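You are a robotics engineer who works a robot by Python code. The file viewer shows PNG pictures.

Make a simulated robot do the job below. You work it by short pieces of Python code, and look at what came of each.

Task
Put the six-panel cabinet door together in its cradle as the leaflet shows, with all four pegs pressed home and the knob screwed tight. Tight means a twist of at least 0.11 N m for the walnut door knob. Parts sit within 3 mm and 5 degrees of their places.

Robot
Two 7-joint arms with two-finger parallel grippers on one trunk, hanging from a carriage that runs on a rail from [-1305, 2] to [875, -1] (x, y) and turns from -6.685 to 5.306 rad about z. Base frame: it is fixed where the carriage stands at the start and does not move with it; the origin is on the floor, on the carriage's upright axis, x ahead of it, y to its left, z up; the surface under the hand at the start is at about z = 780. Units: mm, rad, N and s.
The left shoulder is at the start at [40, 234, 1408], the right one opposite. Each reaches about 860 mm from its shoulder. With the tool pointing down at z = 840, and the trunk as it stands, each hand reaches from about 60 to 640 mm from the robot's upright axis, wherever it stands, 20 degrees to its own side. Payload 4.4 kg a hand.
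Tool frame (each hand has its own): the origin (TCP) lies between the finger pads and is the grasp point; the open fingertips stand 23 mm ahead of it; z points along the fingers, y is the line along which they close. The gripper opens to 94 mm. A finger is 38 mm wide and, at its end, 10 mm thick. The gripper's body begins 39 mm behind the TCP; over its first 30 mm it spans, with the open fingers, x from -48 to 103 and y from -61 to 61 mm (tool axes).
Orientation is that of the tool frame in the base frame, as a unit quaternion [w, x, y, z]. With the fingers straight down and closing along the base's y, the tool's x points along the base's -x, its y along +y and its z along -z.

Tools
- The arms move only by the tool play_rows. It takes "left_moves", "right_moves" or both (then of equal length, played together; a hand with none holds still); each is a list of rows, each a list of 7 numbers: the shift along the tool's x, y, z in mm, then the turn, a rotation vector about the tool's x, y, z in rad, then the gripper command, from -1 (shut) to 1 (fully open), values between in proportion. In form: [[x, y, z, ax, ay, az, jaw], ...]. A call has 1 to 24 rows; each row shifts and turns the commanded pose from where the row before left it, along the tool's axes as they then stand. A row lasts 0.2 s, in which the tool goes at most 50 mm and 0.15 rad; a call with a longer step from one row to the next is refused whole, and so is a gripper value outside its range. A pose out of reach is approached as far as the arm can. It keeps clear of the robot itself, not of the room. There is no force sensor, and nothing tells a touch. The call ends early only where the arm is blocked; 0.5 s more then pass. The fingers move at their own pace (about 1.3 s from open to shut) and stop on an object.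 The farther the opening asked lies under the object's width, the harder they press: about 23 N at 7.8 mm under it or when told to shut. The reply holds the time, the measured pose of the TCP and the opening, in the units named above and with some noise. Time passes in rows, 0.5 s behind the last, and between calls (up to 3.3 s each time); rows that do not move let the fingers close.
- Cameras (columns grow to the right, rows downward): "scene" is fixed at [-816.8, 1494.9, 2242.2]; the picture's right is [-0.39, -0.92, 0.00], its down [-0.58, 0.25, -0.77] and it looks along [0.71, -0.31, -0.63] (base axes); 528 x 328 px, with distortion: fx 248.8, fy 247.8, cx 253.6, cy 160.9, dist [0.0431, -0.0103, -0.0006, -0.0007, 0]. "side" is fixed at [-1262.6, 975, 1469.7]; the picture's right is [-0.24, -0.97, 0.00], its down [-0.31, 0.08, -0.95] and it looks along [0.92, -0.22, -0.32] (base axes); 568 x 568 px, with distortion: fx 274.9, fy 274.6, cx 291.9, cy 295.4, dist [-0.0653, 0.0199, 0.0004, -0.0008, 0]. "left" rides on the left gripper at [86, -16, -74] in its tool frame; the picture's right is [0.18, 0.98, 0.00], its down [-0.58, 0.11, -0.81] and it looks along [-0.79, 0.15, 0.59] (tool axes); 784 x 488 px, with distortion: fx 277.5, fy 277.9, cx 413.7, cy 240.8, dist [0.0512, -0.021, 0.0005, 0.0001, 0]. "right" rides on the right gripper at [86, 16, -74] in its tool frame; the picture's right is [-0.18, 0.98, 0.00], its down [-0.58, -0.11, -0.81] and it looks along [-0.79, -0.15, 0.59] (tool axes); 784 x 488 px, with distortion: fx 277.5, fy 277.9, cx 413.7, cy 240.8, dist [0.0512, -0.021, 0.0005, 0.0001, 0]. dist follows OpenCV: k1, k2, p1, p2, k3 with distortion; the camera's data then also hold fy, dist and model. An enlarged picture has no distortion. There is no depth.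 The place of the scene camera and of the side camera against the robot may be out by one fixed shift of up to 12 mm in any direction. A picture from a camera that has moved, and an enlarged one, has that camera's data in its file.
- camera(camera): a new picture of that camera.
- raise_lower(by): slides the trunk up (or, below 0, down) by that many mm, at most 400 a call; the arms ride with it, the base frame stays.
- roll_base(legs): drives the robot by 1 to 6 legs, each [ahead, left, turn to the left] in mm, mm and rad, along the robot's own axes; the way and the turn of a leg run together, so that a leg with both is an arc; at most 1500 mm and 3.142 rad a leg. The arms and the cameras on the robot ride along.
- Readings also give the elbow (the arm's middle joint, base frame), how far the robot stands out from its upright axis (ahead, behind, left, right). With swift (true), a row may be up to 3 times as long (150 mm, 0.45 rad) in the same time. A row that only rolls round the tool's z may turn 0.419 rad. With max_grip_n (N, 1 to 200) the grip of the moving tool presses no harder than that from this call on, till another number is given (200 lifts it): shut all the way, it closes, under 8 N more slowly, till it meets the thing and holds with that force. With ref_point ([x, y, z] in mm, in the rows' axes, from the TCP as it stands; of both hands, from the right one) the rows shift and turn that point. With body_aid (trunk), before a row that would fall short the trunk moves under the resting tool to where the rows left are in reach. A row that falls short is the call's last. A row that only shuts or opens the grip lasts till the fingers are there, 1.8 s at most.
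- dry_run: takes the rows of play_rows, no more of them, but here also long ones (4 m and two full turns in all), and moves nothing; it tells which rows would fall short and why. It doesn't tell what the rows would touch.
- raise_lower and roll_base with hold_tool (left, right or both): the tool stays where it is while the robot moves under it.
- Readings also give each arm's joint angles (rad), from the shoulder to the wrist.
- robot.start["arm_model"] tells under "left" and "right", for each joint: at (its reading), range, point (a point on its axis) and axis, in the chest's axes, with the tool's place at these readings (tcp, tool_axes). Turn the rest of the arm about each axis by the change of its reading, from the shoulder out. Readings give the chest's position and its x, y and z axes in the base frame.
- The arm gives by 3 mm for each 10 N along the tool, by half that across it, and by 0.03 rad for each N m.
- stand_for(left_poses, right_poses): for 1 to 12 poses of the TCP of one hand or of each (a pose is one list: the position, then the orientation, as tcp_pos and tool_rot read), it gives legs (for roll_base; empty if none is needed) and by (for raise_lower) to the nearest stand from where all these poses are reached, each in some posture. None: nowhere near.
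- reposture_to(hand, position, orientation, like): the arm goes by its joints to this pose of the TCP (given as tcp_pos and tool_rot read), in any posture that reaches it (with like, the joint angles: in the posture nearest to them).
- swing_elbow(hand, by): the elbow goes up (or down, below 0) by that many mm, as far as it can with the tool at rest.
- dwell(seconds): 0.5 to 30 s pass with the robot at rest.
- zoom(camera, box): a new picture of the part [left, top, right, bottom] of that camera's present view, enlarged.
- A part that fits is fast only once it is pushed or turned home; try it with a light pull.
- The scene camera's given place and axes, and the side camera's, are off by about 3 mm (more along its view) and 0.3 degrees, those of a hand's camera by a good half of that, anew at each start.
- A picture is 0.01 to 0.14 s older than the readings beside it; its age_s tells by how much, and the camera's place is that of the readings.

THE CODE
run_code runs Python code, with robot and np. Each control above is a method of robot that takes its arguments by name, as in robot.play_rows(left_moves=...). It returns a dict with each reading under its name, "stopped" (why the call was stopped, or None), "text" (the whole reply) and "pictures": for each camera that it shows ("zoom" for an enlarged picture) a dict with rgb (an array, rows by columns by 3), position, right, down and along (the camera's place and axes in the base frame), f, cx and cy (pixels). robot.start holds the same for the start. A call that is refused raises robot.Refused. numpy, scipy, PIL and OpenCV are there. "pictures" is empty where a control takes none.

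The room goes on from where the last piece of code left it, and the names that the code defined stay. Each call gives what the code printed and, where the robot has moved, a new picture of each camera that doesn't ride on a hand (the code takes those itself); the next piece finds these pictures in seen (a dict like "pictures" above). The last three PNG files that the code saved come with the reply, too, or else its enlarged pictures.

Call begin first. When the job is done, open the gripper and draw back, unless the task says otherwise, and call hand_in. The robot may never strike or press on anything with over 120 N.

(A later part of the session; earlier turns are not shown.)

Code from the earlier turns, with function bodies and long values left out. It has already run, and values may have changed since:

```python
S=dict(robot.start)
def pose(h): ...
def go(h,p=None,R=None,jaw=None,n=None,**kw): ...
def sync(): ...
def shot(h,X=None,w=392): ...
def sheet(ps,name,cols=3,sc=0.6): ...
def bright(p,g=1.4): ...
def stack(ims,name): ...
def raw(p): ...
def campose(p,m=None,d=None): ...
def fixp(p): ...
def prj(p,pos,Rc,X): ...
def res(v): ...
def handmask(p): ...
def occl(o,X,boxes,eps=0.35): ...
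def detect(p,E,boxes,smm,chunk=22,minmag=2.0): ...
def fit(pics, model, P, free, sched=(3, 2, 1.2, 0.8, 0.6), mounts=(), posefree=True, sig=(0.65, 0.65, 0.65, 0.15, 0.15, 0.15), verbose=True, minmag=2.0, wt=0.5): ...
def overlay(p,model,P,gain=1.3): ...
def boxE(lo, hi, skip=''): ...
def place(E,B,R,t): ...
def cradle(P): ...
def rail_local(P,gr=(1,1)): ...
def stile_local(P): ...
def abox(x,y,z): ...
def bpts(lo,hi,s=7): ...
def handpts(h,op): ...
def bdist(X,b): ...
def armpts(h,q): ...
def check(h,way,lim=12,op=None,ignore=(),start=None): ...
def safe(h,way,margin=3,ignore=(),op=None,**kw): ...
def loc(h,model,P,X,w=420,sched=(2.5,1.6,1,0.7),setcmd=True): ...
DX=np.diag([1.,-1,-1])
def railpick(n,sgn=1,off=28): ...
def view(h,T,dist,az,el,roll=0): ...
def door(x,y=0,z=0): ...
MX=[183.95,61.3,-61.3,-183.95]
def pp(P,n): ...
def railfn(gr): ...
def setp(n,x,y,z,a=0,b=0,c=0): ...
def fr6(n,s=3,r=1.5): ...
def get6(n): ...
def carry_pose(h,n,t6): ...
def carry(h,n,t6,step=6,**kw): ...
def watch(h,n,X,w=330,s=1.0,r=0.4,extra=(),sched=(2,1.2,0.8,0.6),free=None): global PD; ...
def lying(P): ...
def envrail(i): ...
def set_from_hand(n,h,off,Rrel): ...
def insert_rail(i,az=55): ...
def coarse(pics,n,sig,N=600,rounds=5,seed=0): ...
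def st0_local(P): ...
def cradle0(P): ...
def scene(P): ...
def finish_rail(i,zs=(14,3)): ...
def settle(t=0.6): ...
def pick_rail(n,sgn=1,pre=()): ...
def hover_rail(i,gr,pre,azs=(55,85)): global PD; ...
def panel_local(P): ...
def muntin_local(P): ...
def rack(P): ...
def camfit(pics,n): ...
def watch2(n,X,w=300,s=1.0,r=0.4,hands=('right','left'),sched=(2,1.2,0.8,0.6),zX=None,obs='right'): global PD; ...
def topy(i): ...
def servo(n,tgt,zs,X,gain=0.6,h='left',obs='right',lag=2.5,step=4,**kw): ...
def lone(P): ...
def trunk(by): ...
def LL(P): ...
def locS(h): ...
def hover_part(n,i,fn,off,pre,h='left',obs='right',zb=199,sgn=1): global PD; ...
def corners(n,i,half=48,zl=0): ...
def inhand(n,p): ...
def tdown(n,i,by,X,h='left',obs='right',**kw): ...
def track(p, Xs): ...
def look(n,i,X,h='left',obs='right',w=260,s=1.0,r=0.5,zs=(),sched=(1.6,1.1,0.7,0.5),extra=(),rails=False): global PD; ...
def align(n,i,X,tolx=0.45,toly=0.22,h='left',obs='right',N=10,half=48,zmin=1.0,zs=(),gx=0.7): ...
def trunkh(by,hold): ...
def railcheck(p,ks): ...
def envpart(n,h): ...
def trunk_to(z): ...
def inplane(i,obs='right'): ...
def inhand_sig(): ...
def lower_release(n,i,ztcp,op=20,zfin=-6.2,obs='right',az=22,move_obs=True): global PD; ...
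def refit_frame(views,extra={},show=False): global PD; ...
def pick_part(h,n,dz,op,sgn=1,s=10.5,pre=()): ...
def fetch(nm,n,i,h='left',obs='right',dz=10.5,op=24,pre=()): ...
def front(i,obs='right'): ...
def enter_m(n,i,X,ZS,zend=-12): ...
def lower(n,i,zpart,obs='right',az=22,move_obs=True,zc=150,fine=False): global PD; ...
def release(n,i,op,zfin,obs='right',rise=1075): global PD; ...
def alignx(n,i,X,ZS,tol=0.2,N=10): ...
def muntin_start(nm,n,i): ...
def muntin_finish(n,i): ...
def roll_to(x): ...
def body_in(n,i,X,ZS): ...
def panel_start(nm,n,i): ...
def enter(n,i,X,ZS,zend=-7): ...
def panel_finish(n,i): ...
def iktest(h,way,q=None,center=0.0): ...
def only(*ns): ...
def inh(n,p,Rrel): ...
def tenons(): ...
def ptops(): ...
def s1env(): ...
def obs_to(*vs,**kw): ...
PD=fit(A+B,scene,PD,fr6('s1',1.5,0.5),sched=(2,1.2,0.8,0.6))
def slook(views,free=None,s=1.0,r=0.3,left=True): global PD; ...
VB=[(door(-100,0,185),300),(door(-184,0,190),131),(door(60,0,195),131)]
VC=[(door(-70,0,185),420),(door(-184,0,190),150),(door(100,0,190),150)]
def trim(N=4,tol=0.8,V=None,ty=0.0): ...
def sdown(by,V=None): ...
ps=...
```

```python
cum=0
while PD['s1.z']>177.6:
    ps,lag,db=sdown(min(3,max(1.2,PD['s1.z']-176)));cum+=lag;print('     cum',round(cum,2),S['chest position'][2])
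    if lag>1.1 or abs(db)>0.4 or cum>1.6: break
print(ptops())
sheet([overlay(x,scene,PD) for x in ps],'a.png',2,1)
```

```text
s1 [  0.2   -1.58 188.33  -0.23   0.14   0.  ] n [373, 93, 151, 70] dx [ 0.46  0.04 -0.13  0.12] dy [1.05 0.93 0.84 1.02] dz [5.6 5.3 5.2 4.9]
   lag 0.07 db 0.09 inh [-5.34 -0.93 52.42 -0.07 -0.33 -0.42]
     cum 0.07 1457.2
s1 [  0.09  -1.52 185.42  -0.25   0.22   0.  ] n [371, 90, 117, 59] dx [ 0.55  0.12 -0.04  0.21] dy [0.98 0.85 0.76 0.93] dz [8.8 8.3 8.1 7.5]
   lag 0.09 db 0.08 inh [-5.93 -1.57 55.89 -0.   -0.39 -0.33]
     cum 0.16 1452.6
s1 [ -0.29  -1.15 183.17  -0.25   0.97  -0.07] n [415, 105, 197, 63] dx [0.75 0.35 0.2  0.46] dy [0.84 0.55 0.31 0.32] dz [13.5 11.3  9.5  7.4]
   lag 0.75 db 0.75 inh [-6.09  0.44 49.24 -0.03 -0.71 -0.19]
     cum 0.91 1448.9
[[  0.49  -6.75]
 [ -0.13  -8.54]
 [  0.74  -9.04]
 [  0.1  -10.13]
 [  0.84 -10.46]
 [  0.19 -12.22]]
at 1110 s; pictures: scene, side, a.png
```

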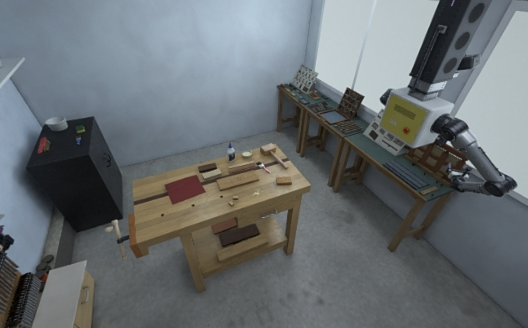

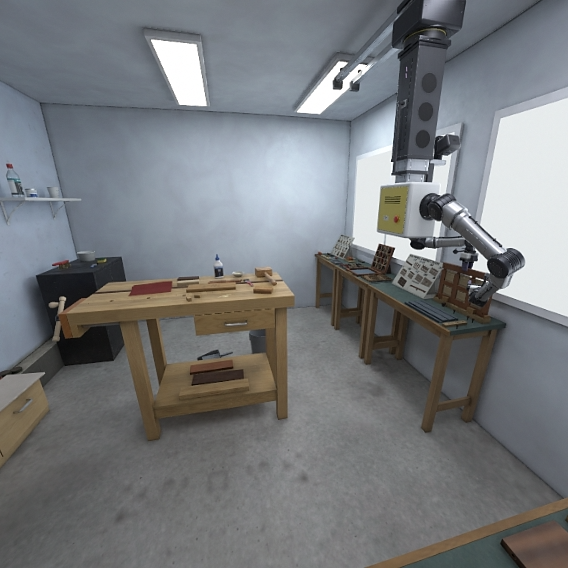

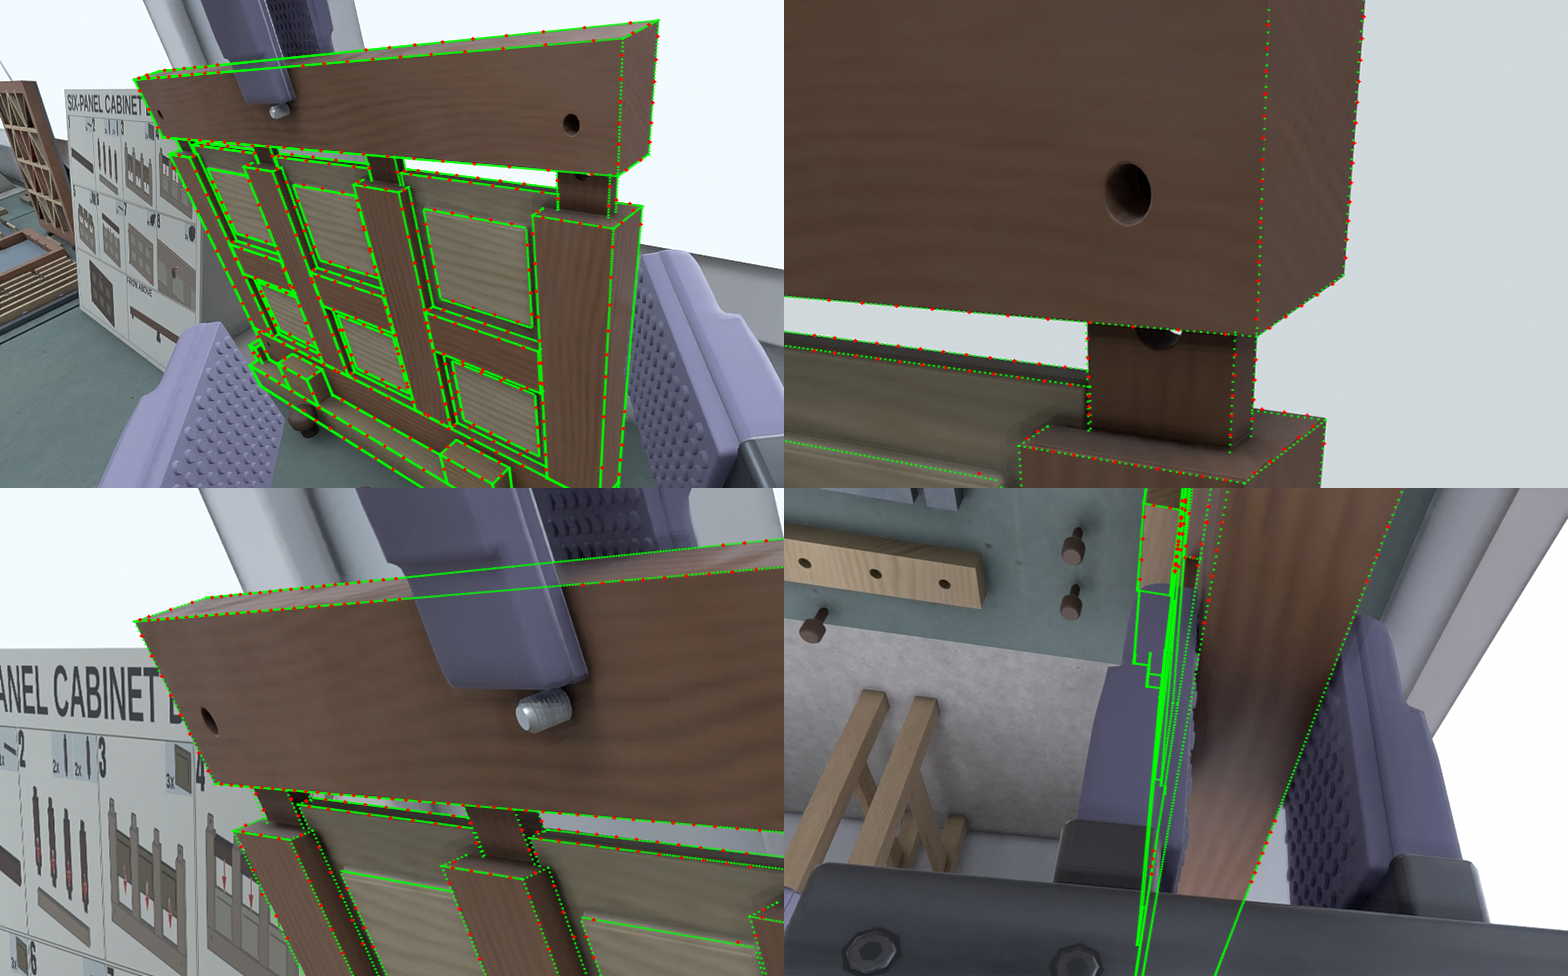

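```python
ps=[fixp(shot('right',X,w)) for X,w in VC+[(door(-184,0,150),200),(door(-61,0,180),131)]]+[fixp(shot('left',door(-20,10,200),330))]
camfit(ps,'s1');fr=fr6('s1',1,0.3)
for k in range(4): fr.update({'r%d.a'%k:0.3,'r%d.b'%k:0.3})
Q=fit(ps,scene,PD,fr,sched=(1.6,1.1,0.7,0.5))
PD0=dict(PD);PD=Q;print(tenons());PD=PD0
z=shot('right',door(-184,0,180),131)
sheet([bright(z,1.6),bright(ps[4],1.6)],'a.png',2,1)
```

```text
n [412, 105, 203, 175, 154, 63] med mm [0.2, 0.06, 0.09, 0.09, 0.06, 0.21]
{'s1.x': '-0.57±0.19', 's1.y': '-1.16±0.18', 's1.z': '183.22±0.08', 's1.a': '-0.19±0.13', 's1.b': '0.99±0.02', 's1.c': '-0.11±0.04', 'r0.a': '0.25±0.08', 'r0.b': '0.02±0.18', 'r1.a': '0.20±0.06', 'r1.b': '-0.02±0.12', 'r2.a': '-0.00±0.05', 'r2.b': '-0.32±0.07', 'r3.a': '0.23±0.04', 'r3.b': '0.03±0.04'}
[[ 0.93  0.51 13.46]
 [ 0.41  0.45 11.32]
 [-0.64  0.68  9.42]
 [ 0.47  0.04  7.28]]
at 1110 s; pictures: a.png
```

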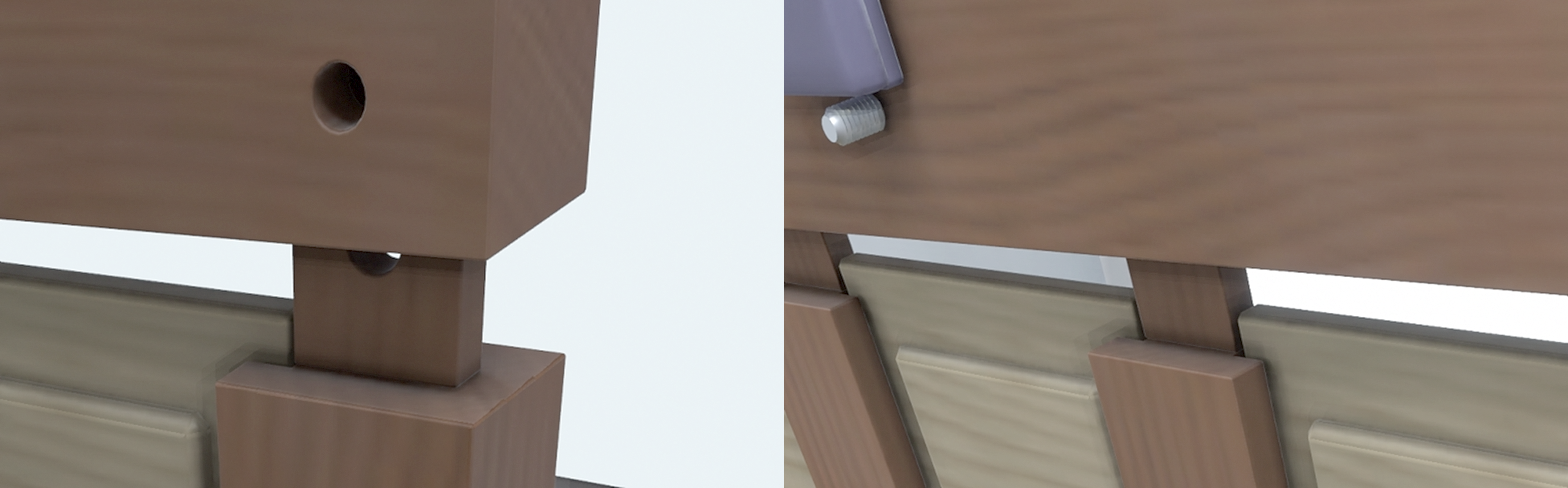

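```python
trunk(2);PD['s1.z']+=2;PD['s1.b']-=0.4;settle()
obs_to(view('right',door(-100,0,185),290,3,14))
VD=[(door(-60,0,180),520),(door(-184,0,180),131),(door(-61,0,180),131),(door(61,0,180),131)]
ps=[fixp(shot('right',X,w)) for X,w in VD]
camfit(ps,'s1');fr=fr6('s1',1,0.3);fr.update({'s1.y':0.3,'s1.a':0.1,'s1.c':0.1})
for k in range(4): fr.update({'r%d.b'%k:0.3})
Q=fit(ps,scene,PD,fr,sched=(2.2,1.6,1.1,0.7,0.5))
PD0=dict(PD);PD=Q;print(tenons());PD=PD0
sheet([overlay(x,scene,Q) for x in ps],'a.png',2,1)
```

```text
check right ikerr 0.0 q [ 0.09  0.58 -1.31  1.84 -1.63 -1.27 -1.22] {}
n [336, 96, 149, 178] med mm [0.27, 0.07, 0.1, 0.13]
{'s1.x': '-0.73±0.15', 's1.y': '-0.79±0.24', 's1.z': '183.94±0.07', 's1.a': '-0.21±0.09', 's1.b': '0.59±0.03', 's1.c': '-0.09±0.09', 'r0.b': '0.04±0.13', 'r1.b': '0.08±0.05', 'r2.b': '0.04±0.04', 'r3.b': '-0.03±0.04'}
[[ 1.26  0.53 11.45]
 [ 1.01  0.21 10.17]
 [ 0.79 -0.06  9.15]
 [ 0.52 -0.08  7.84]]
at 1114 s; pictures: scene, side, a.png
```

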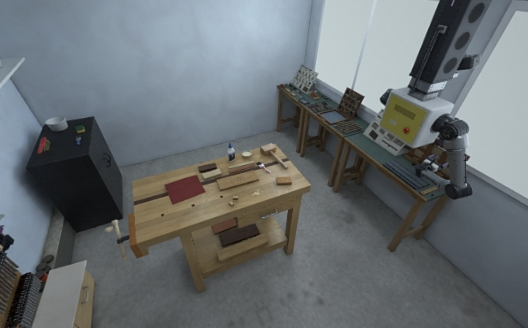

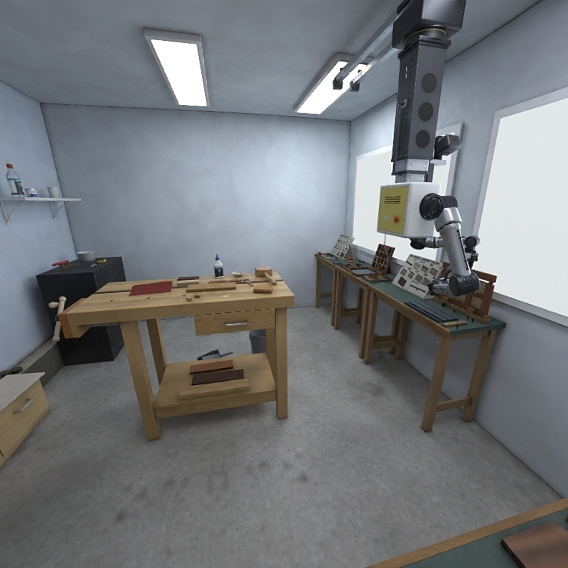

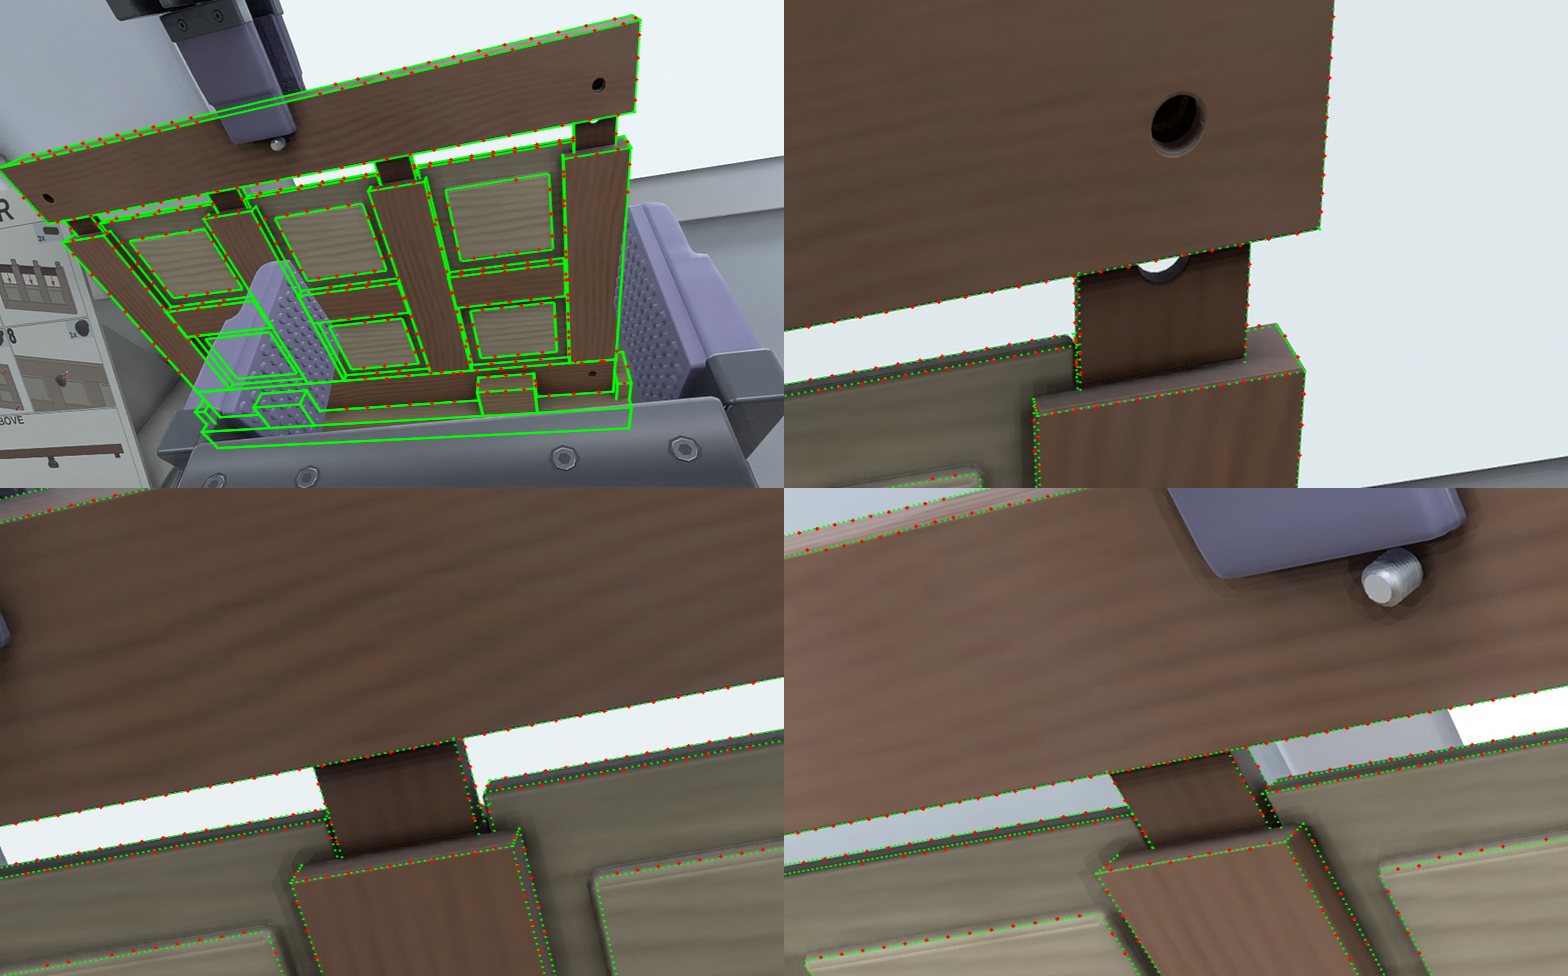

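```python
for k in 'xyzabc': PD['s1.'+k]=Q['s1.'+k]
e=get6('s1');t=e.copy();t[0]+=0.9;t[1]+=0.3;t[4]-=0.5
go('left',*carry_pose('left','s1',t),n=3,quiet=True);settle(0.5);setp('s1',*t)
def slook2(V,**kw):
    global PD
    ps=[fixp(shot('right',X,w)) for X,w in V]
    camfit(ps,'s1');fr=fr6('s1',1,0.4);fr.update({'s1.y':0.3,'s1.a':0.1,'s1.c':0.1})
    PD=fit(ps,scene,PD,fr,sched=(2.2,1.6,1.1,0.7,0.5),verbose=False);T=tenons()
    print('s1',get6('s1'),'n',[len(p['obs']) for p in ps],'dx',T[:,0].round(2),'dy',T[:,1].round(2),'dz',T[:,2].round(1),'hand',pose('left')[0]);return ps
def sdown2(by,V):
    e0=get6('s1');trunk(-by);PD['s1.z']-=by;settle(0.5);ps=slook2(V);e=get6('s1');print('   lag %.2f db %.2f'%(e[2]-e0[2]+by,e[4]-e0[4]));return ps,e[2]-e0[2]+by,e[4]-e0[4]
ps=slook2(VD[:3])
cum=0
while PD['s1.z']>177.2:
    ps,lag,db=sdown2(min(2.5,max(1.2,PD['s1.z']-176)),VD[:3]);cum+=lag
    if lag>1.1 or abs(PD['s1.b'])>0.9 or cum>1.8: break
print(ptops())
sheet([overlay(x,scene,PD) for x in ps],'a.png',2,1)
```

```text
s1 [  0.44  -0.51 184.28  -0.19   0.54  -0.08] n [333, 92, 148] dx [ 0.13 -0.29 -0.45 -0.2 ] dy [ 0.25 -0.06 -0.33 -0.34] dz [11.   9.8  8.8  7.6] hand [ 120.1 -517.3 1083.6]
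s1 [  0.47  -0.65 183.03  -0.15   1.02  -0.08] n [333, 96, 147] dx [-0.02 -0.42 -0.57 -0.3 ] dy [ 0.38  0.08 -0.19 -0.19] dz [13.7 11.5  9.6  7.3] hand [ 121.1 -516.8 1081. ]
   lag 1.25 db 0.48
[[ -0.01  -6.47]
 [ -0.64  -8.35]
 [  0.23  -8.88]
 [ -0.42 -10.06]
 [  0.31 -10.41]
 [ -0.36 -12.25]]
at 1116 s; pictures: scene, side, a.png
```

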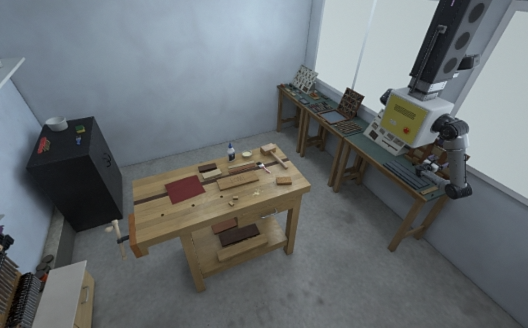

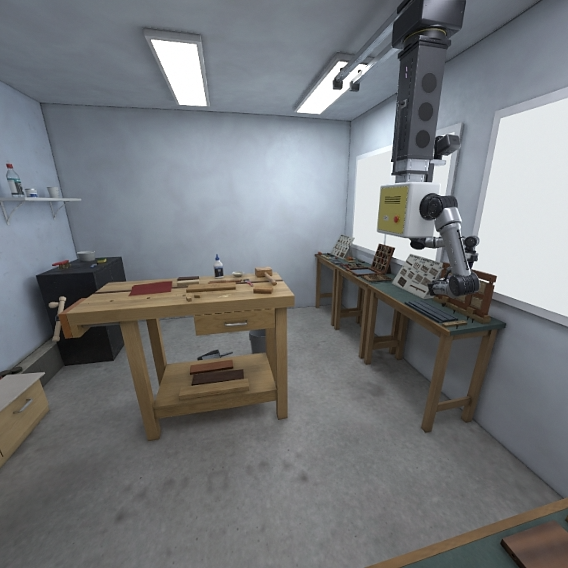

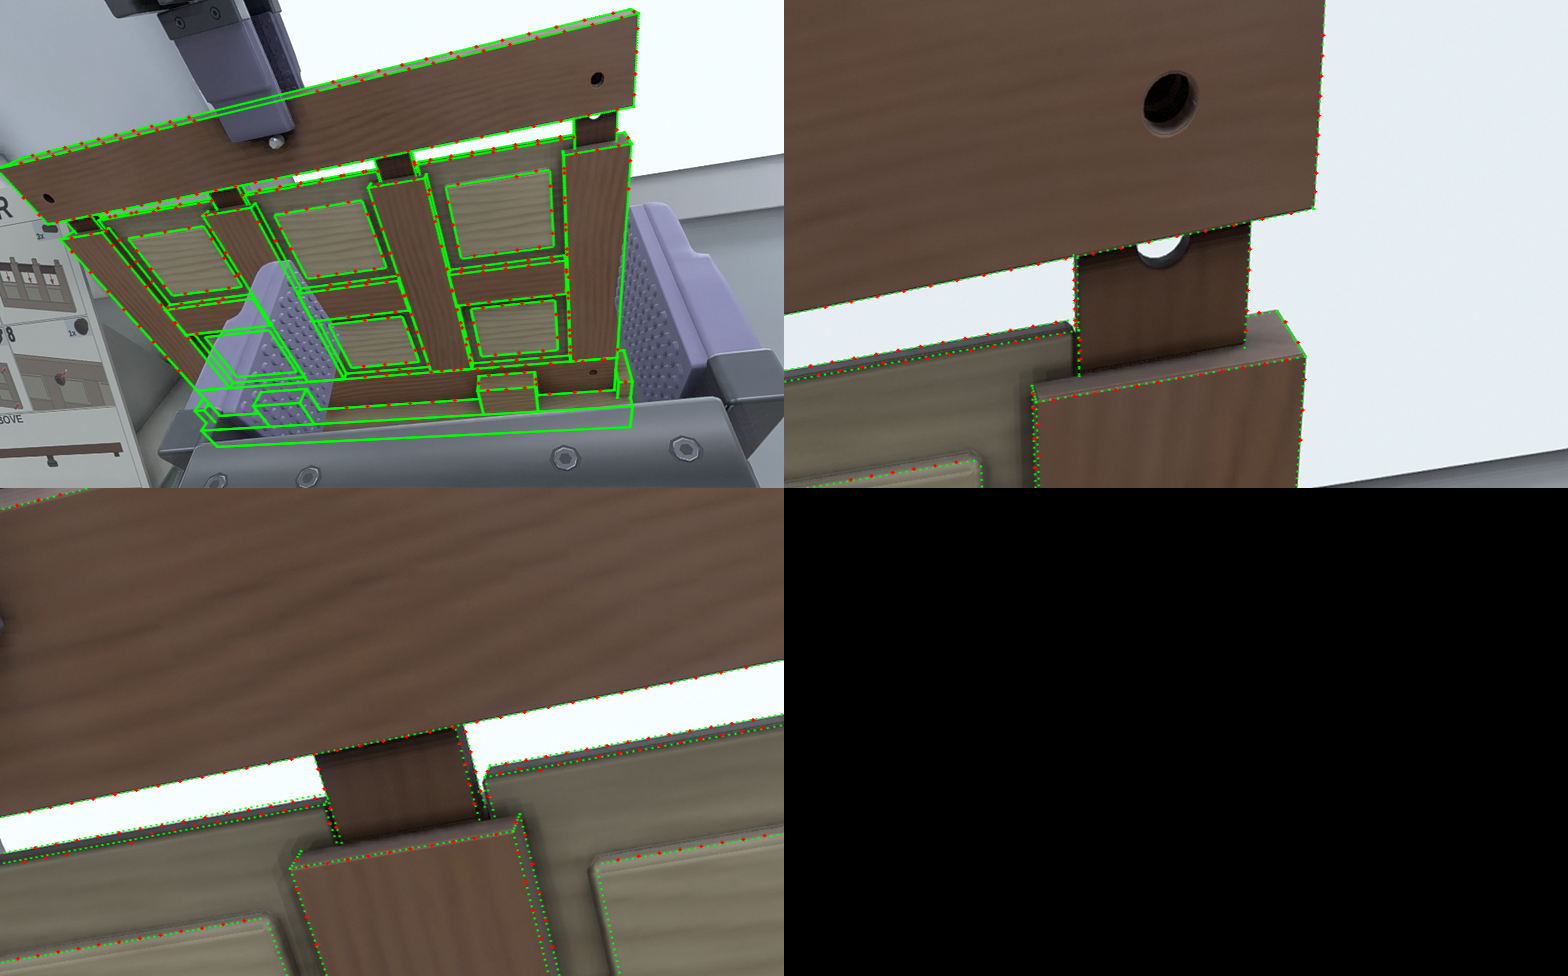

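```python
ps=[fixp(shot('right',X,w)) for X,w in VD+[(door(-61,0,100),200),(door(-61,0,10),200)]]
camfit(ps,'s1');fr=fr6('s1',1,0.3);fr.update({'s1.y':0.3,'s1.a':0.1,'s1.c':0.1})
for k in range(4): fr.update({'r%d.b'%k:0.4,'r%d.z'%k:0.5,'r%d.x'%k:0.4})
for n in('q1','q2'): fr.update({n+'.x':0.5,n+'.z':0.5,n+'.b':0.3})
Q=fit(ps,scene,PD,fr,sched=(2.2,1.6,1.1,0.7,0.5))
PD0=dict(PD);PD=Q;print(tenons());PD=PD0
sheet([bright(x,1.5) for x in ps[1:]],'a.png',2,1)
```

```text
n [335, 98, 154, 182, 312, 299] med mm [0.27, 0.04, 0.08, 0.07, 0.18, 0.17]
{'s1.x': '0.54±0.14', 's1.y': '-0.63±0.23', 's1.z': '183.38±0.08', 's1.a': '-0.11±0.09', 's1.b': '0.97±0.03', 's1.c': '-0.08±0.08', 'r0.b': '0.08±0.19', 'r0.z': '0.36±0.29', 'r0.x': '184.55±0.34', 'r1.b': '0.14±0.09', 'r1.z': '0.01±0.10', 'r1.x': '61.80±0.23', 'r2.b': '0.04±0.05', 'r2.z': '0.12±0.08', 'r2.x': '-61.09±0.10', 'r3.b': '0.09±0.04', 'r3.z': '0.30±0.11', 'r3.x': '-183.91±0.11', 'q1.x': '0.02±0.15', 'q1.z': '91.21±0.05', 'q1.b': '0.06±0.09', 'q2.x': '-123.03±0.14', 'q2.z': '91.66±0.07', 'q2.b': '-0.03±0.09'}
[[ 0.12  0.38 13.5 ]
 [ 0.26  0.06 11.07]
 [-0.35 -0.21  9.1 ]
 [-0.37 -0.22  7.2 ]]
at 1116 s; pictures: a.png
```

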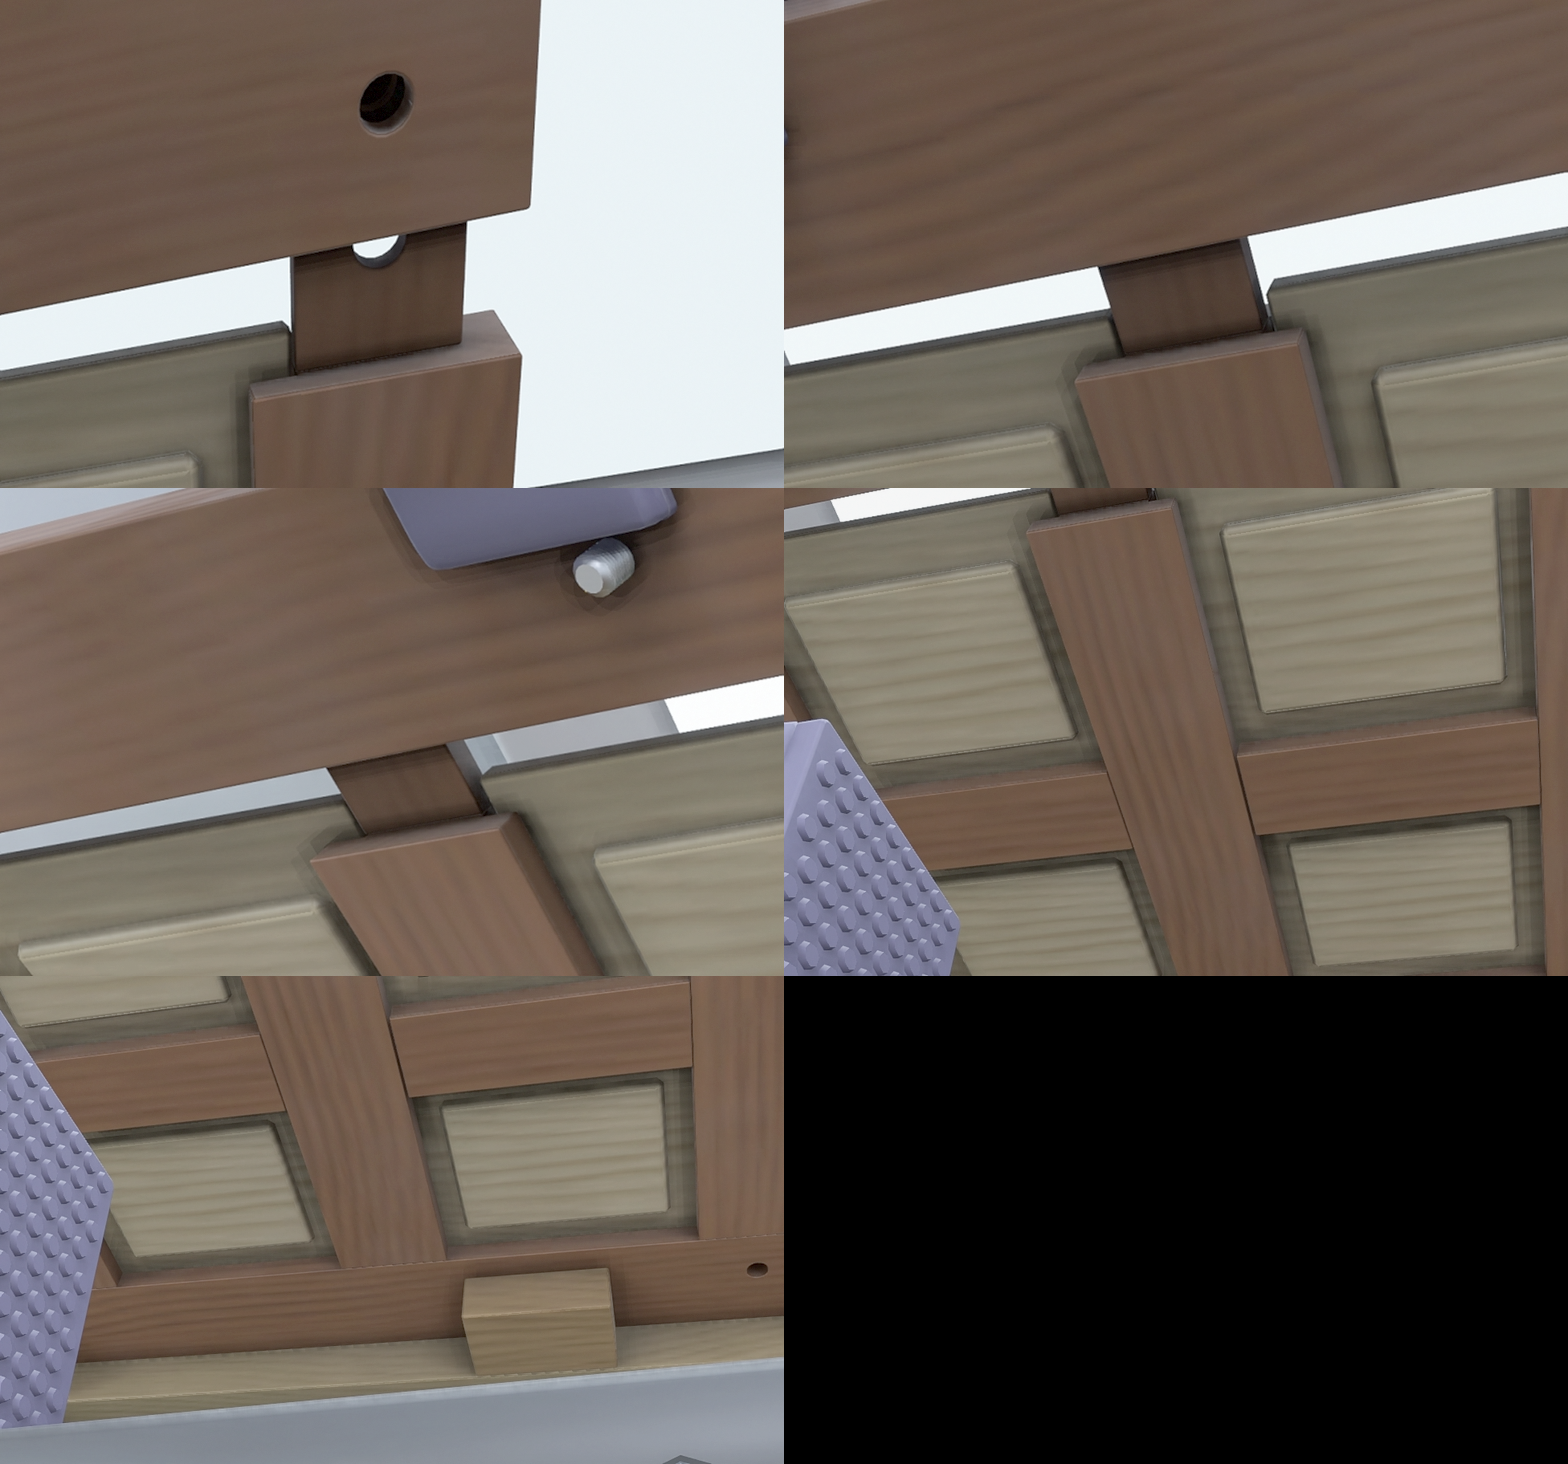

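```python
for k in 'xyzabc': PD['s1.'+k]=Q['s1.'+k]
for k in range(4):
    for a_ in 'xzb': PD['r%d.%s'%(k,a_)]=0.5*(PD['r%d.%s'%(k,a_)]+Q['r%d.%s'%(k,a_)])
for n in('q1','q2'):
    for a_ in 'xzb': PD[n+'.'+a_]=Q[n+'.'+a_]
trunk(2.5);PD['s1.z']+=1;PD['s1.b']-=0.5;settle();ps=slook2(VD[:3])
trunk(2.5);PD['s1.z']+=2.2;PD['s1.b']-=0.4;settle();ps=slook2(VD[:3])
obs_to(view('right',door(-90,0,190),300,42,16))
VE=[(door(-70,0,185),420),(door(-184,0,180),150),(door(-61,0,180),131),(door(100,0,185),150)]
def slook3(V,rails=True):
    global PD
    ps=[fixp(shot('right',X,w)) for X,w in V]
    camfit(ps,'s1');fr=fr6('s1',1,0.4);fr.update({'s1.a':0.15,'s1.c':0.2})
    if rails:
        for k in range(4): fr.update({'r%d.a'%k:0.15,'r%d.b'%k:0.04})
    PD=fit(ps,scene,PD,fr,sched=(2.2,1.6,1.1,0.7,0.5),verbose=False);T=tenons()
    print('s1',get6('s1'),'n',[len(p['obs']) for p in ps],'dx',T[:,0].round(2),'dy',T[:,1].round(2),'dz',T[:,2].round(1),'hand',pose('left')[0]);return ps
ps=slook3(VE)
sheet([overlay(x,scene,PD) for x in ps],'a.png',2,1)
```

```text
s1 [  0.73  -0.48 184.51  -0.08   0.39  -0.09] n [336, 95, 151] dx [-0.03 -0.18 -0.57 -0.46] dy [ 0.25 -0.07 -0.35 -0.37] dz [10.4  9.3  8.7  7.9] hand [ 120.4 -517.3 1083.4]
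s1 [  0.97  -0.16 187.16  -0.08   0.24  -0.11] n [334, 98, 152] dx [-0.23 -0.39 -0.78 -0.67] dy [ 0.02 -0.36 -0.7  -0.77] dz [7.3 6.5 6.2 5.7] hand [ 122.3 -517.6 1084.7]
check right ikerr 0.0 q [ 0.45  1.   -1.52  1.77 -2.06 -0.88 -0.33] {}
s1 [  1.12  -0.72 186.88  -0.08   0.29  -0.05] n [386, 109, 163, 224] dx [-0.4  -0.57 -0.88 -0.72] dy [-0.01 -0.22 -0.14 -0.15] dz [7.7 6.9 6.4 5.9] hand [ 122.2 -517.6 1084.7]
at 1121 s; pictures: scene, side, a.png
```

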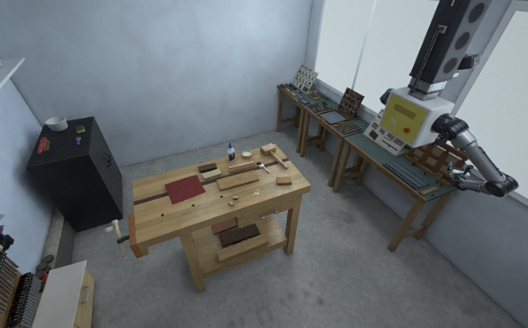

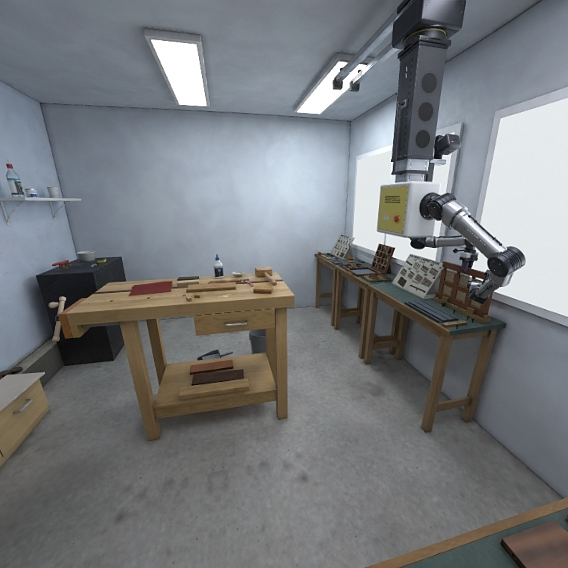

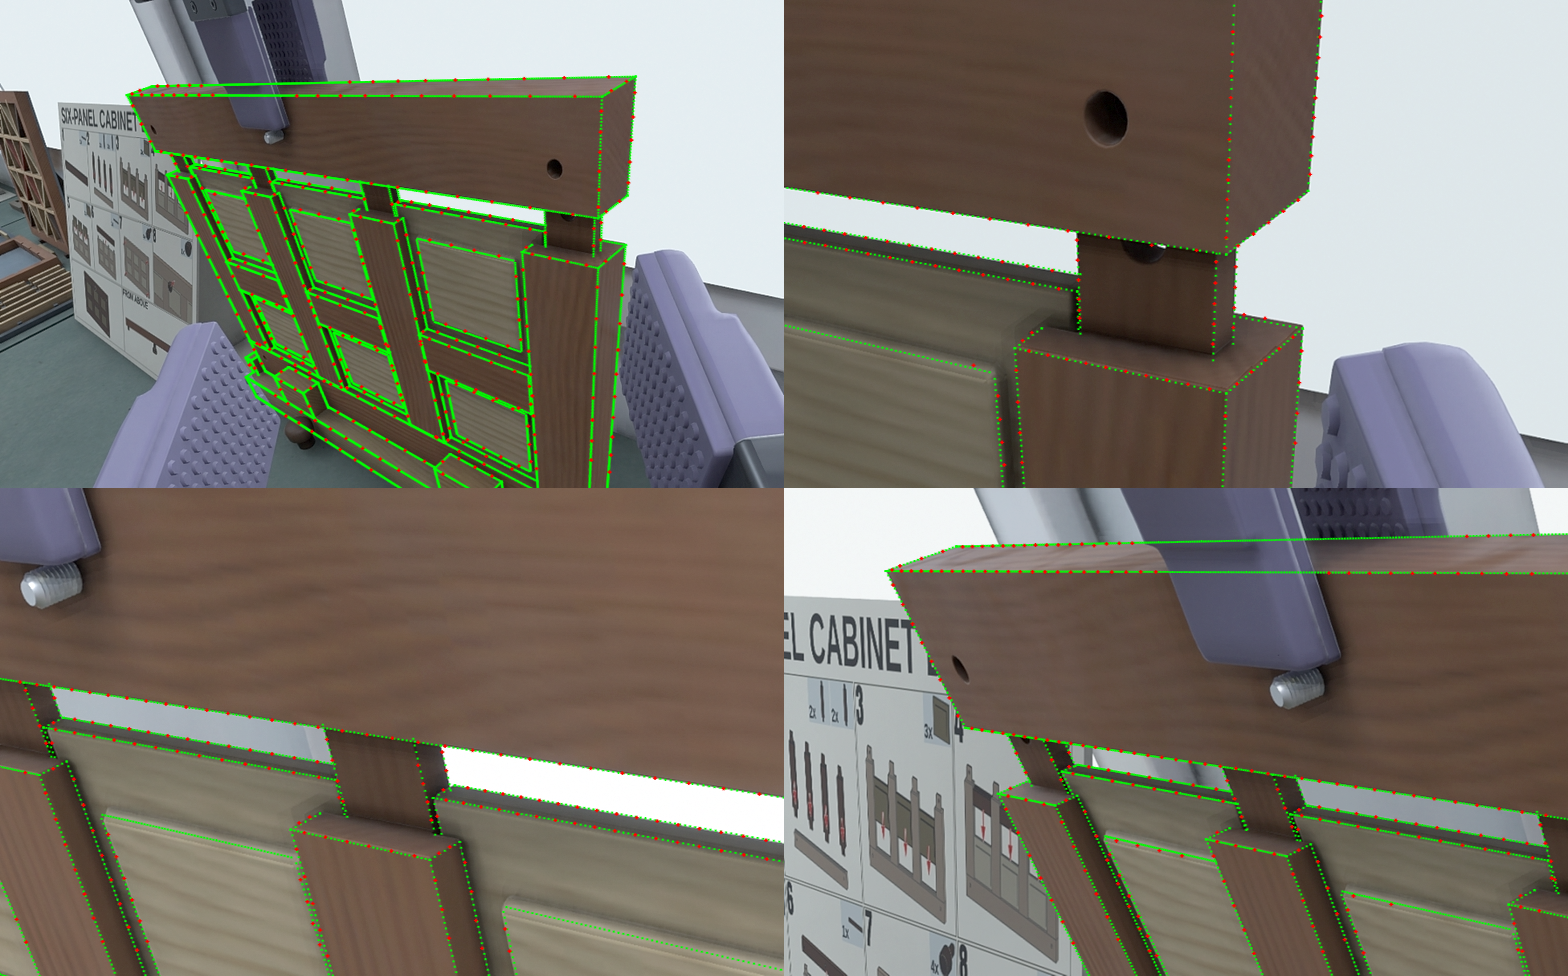

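```python
for k in range(4):
    T=tenons();e=get6('s1')
    if abs(T[2,0])<0.35 and abs(e[4])<0.25 and abs(T[:,1].mean())<0.4: break
    t=e.copy();t[0]+=0.6*T[2,0];t[1]+=0.6*T[:,1].mean();t[4]-=0.7*e[4]
    go('left',*carry_pose('left','s1',t),n=2,quiet=True);settle(0.5);setp('s1',*(e+0.7*(t-e)));ps=slook3(VE[:3])
def sdown3(by,V):
    e0=get6('s1');trunk(-by);PD['s1.z']-=by*0.7;settle(0.5);ps=slook3(V);e=get6('s1');print('   lag %.2f db %.2f'%(e[2]-e0[2]+by,e[4]-e0[4]));return ps,e[2]-e0[2]+by,e[4]-e0[4]
b0=PD['s1.b']
while PD['s1.z']>177.2:
    ps,lag,db=sdown3(min(2.0,max(1.2,PD['s1.z']-176)),VE[:3])
    if lag>1.1 or abs(PD['s1.b']-b0)>0.45: break
sheet([overlay(x,scene,PD) for x in ps],'a.png',2,1)
```

```text
s1 [  0.59  -0.57 187.24  -0.05   0.34  -0.13] n [384, 107, 161] dx [ 0.12 -0.04 -0.25 -0.21] dy [-0.15 -0.22 -0.12 -0.8 ] dz [7.5 6.6 6.  5.3] hand [ 119.6 -516.7 1085.7]
s1 [  0.21  -0.89 186.55  -0.08  -0.19  -0.18] n [380, 106, 160] dx [0.55 0.39 0.19 0.18] dy [ 0.24  0.24 -0.3  -1.19] dz [6.5 6.7 7.3 7.7] hand [ 120.5 -517.5 1085.5]
s1 [  0.21  -0.79 184.89  -0.11  -0.19  -0.15] n [385, 101, 158] dx [0.56 0.39 0.18 0.19] dy [ 0.11  0.06 -0.45 -1.36] dz [8.1 8.3 8.9 9.4] hand [ 119.6 -516.6 1083.1]
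   lag 0.34 db 0.00
s1 [  0.17  -0.72 183.24  -0.13  -0.16  -0.15] n [388, 101, 159] dx [0.6  0.43 0.21 0.25] dy [ 0.01  0.   -0.52 -1.46] dz [ 9.9 10.  10.5 10.9] hand [ 119.8 -517.3 1080.6]
   lag 0.35 db 0.03
s1 [  0.09  -0.91 181.03  -0.24  -0.16  -0.14] n [390, 91, 168] dx [0.69 0.54 0.29 0.38] dy [ 0.02  0.19 -0.59 -1.72] dz [12.1 12.2 12.8 13.2] hand [ 120.1 -517.3 1079.8]
   lag -0.21 db -0.01
s1 [  0.63  -0.85 178.42  -0.35  -0.15  -0.12] n [379, 96, 157] dx [ 0.16  0.   -0.25 -0.17] dy [-0.12  0.17 -0.26 -0.67] dz [14.7 14.9 15.4 15.7] hand [ 120.2 -516.6 1076.7]
   lag -0.61 db 0.01
s1 [  0.9   -1.23 176.    -0.45  -0.18  -0.12] n [366, 98, 125] dx [-0.11 -0.26 -0.55 -0.45] dy [ 0.2   0.59  0.15 -0.  ] dz [17.  17.2 17.8 18.3] hand [ 120.3 -517.3 1075.1]
   lag -0.41 db -0.03
at 1129 s; pictures: scene, side, a.png
```

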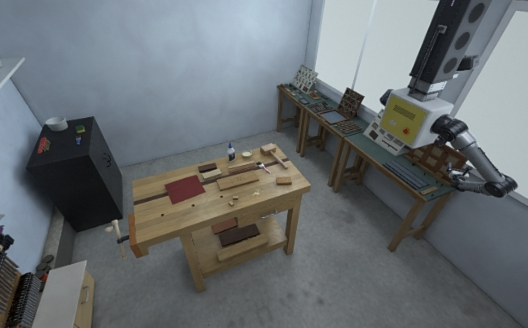

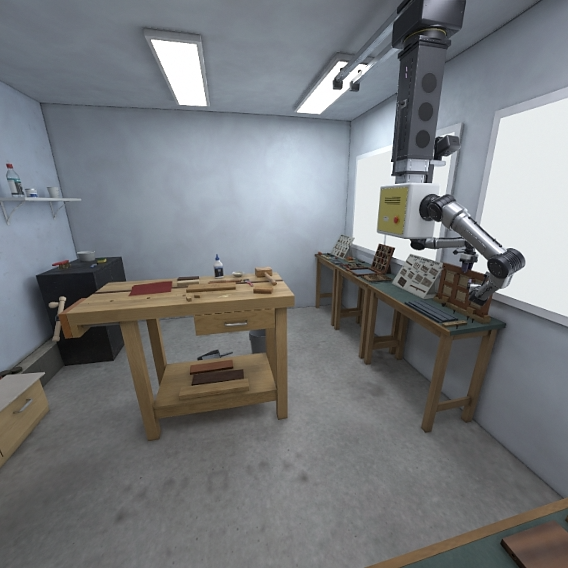

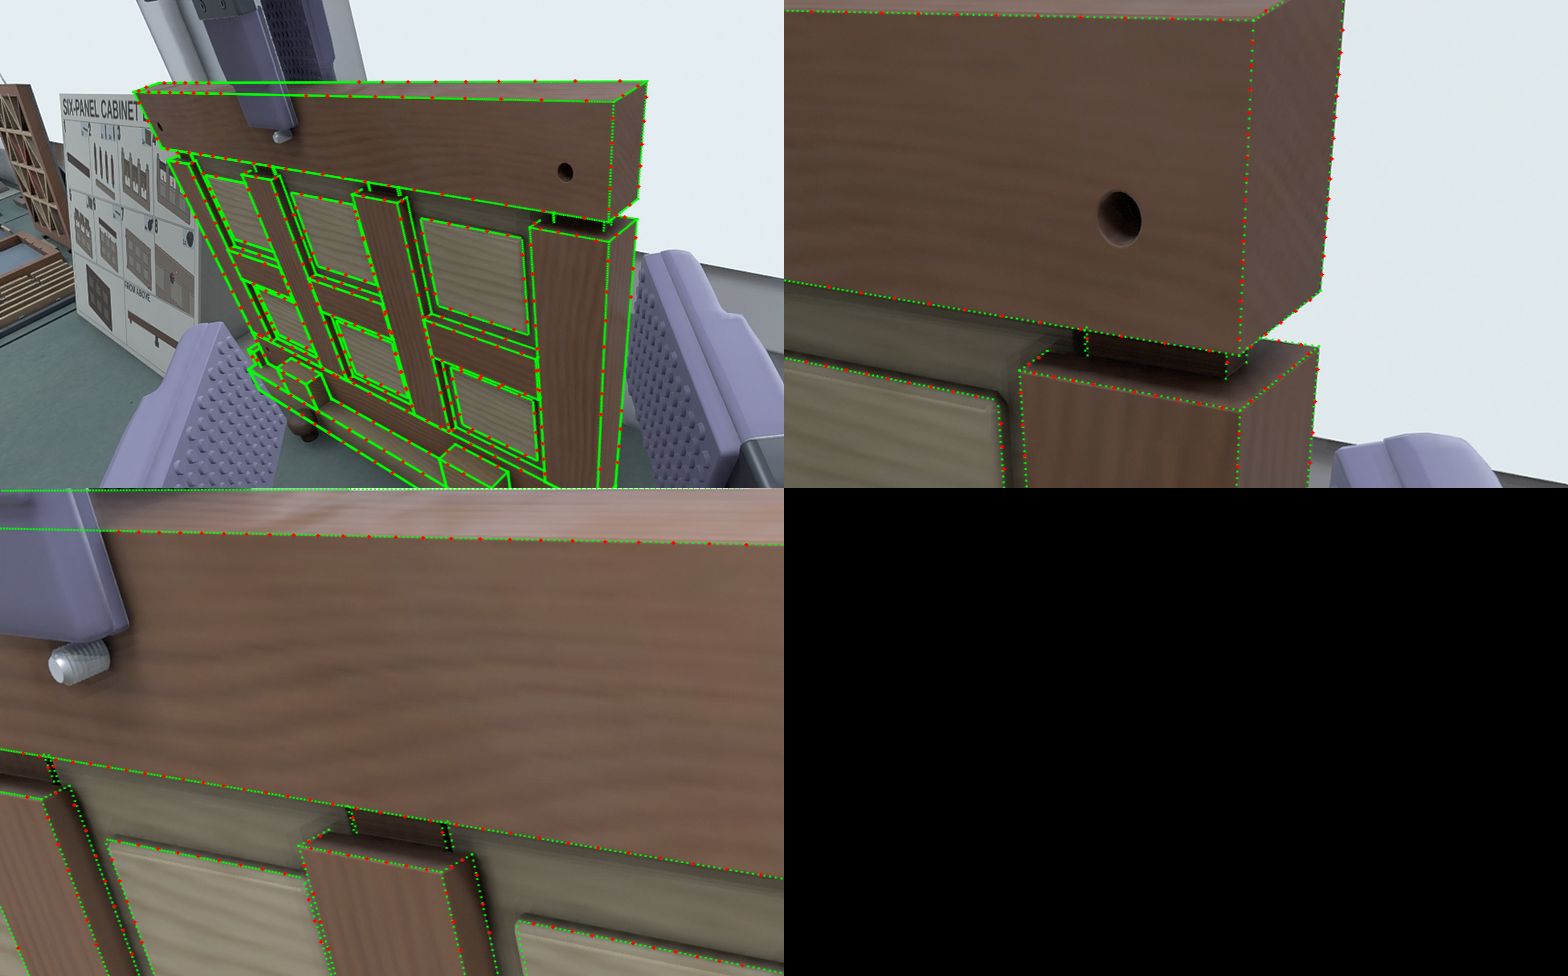

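```python
print(ptops().T)
b0=PD['s1.b'];cum=0
while PD['s1.z']>168.0:
    ps,lag,db=sdown3(min(2.0,max(1.2,PD['s1.z']-167.3)),VE[:3]);cum+=lag
    if lag>1.0 or abs(PD['s1.b']-b0)>0.45 or cum>1.6: break
print(ptops().T)
sheet([overlay(x,scene,PD) for x in ps]+[bright(ps[1],1.5)],'a.png',2,1)
```

```text
[[ 0.7  -0.01  0.84  0.11  0.83  0.09]
 [-3.   -2.87 -2.39 -1.99 -1.47 -1.22]]
s1 [  1.14  -1.52 174.28  -0.46  -0.22  -0.07] n [369, 96, 140] dx [-0.33 -0.49 -0.78 -0.69] dy [0.38 0.71 0.47 0.41] dz [18.6 18.9 19.6 20.1] hand [ 119.9 -516.5 1073. ]
   lag 0.27 db -0.04
s1 [  0.94  -1.41 172.19  -0.46  -0.21  -0.05] n [373, 98, 145] dx [-0.14 -0.29 -0.57 -0.52] dy [0.27 0.42 0.18 0.02] dz [20.8 21.  21.6 22.2] hand [ 119.3 -517.2 1071.3]
   lag -0.09 db 0.02
s1 [  0.45  -1.67 170.21  -0.45  -0.19  -0.1 ] n [374, 97, 141] dx [ 0.35  0.22 -0.05 -0.07] dy [ 0.55  0.79  0.34 -0.02] dz [22.8 23.  23.6 24.1] hand [ 120.1 -517.6 1068.8]
   lag 0.02 db 0.02
s1 [  0.4   -1.57 168.23  -0.46  -0.13  -0.1 ] n [369, 111, 134] dx [ 0.37  0.25 -0.04 -0.03] dy [ 0.46  0.7   0.18 -0.13] dz [25.  25.1 25.5 25.8] hand [ 119.7 -518.  1068.3]
   lag 0.03 db 0.07
s1 [  0.35  -1.51 167.5   -0.47   0.08  -0.09] n [371, 109, 133] dx [ 0.33  0.21 -0.08 -0.06] dy [ 0.36  0.61  0.13 -0.21] dz [26.4 26.  26.  25.9] hand [ 119.6 -517.9 1065.9]
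   lag 0.47 db 0.21
[[0.82 0.17 1.02 0.35 1.07 0.38]
 [6.28 5.97 6.33 6.29 6.69 6.5 ]]
at 1136 s; pictures: scene, side, a.png
```

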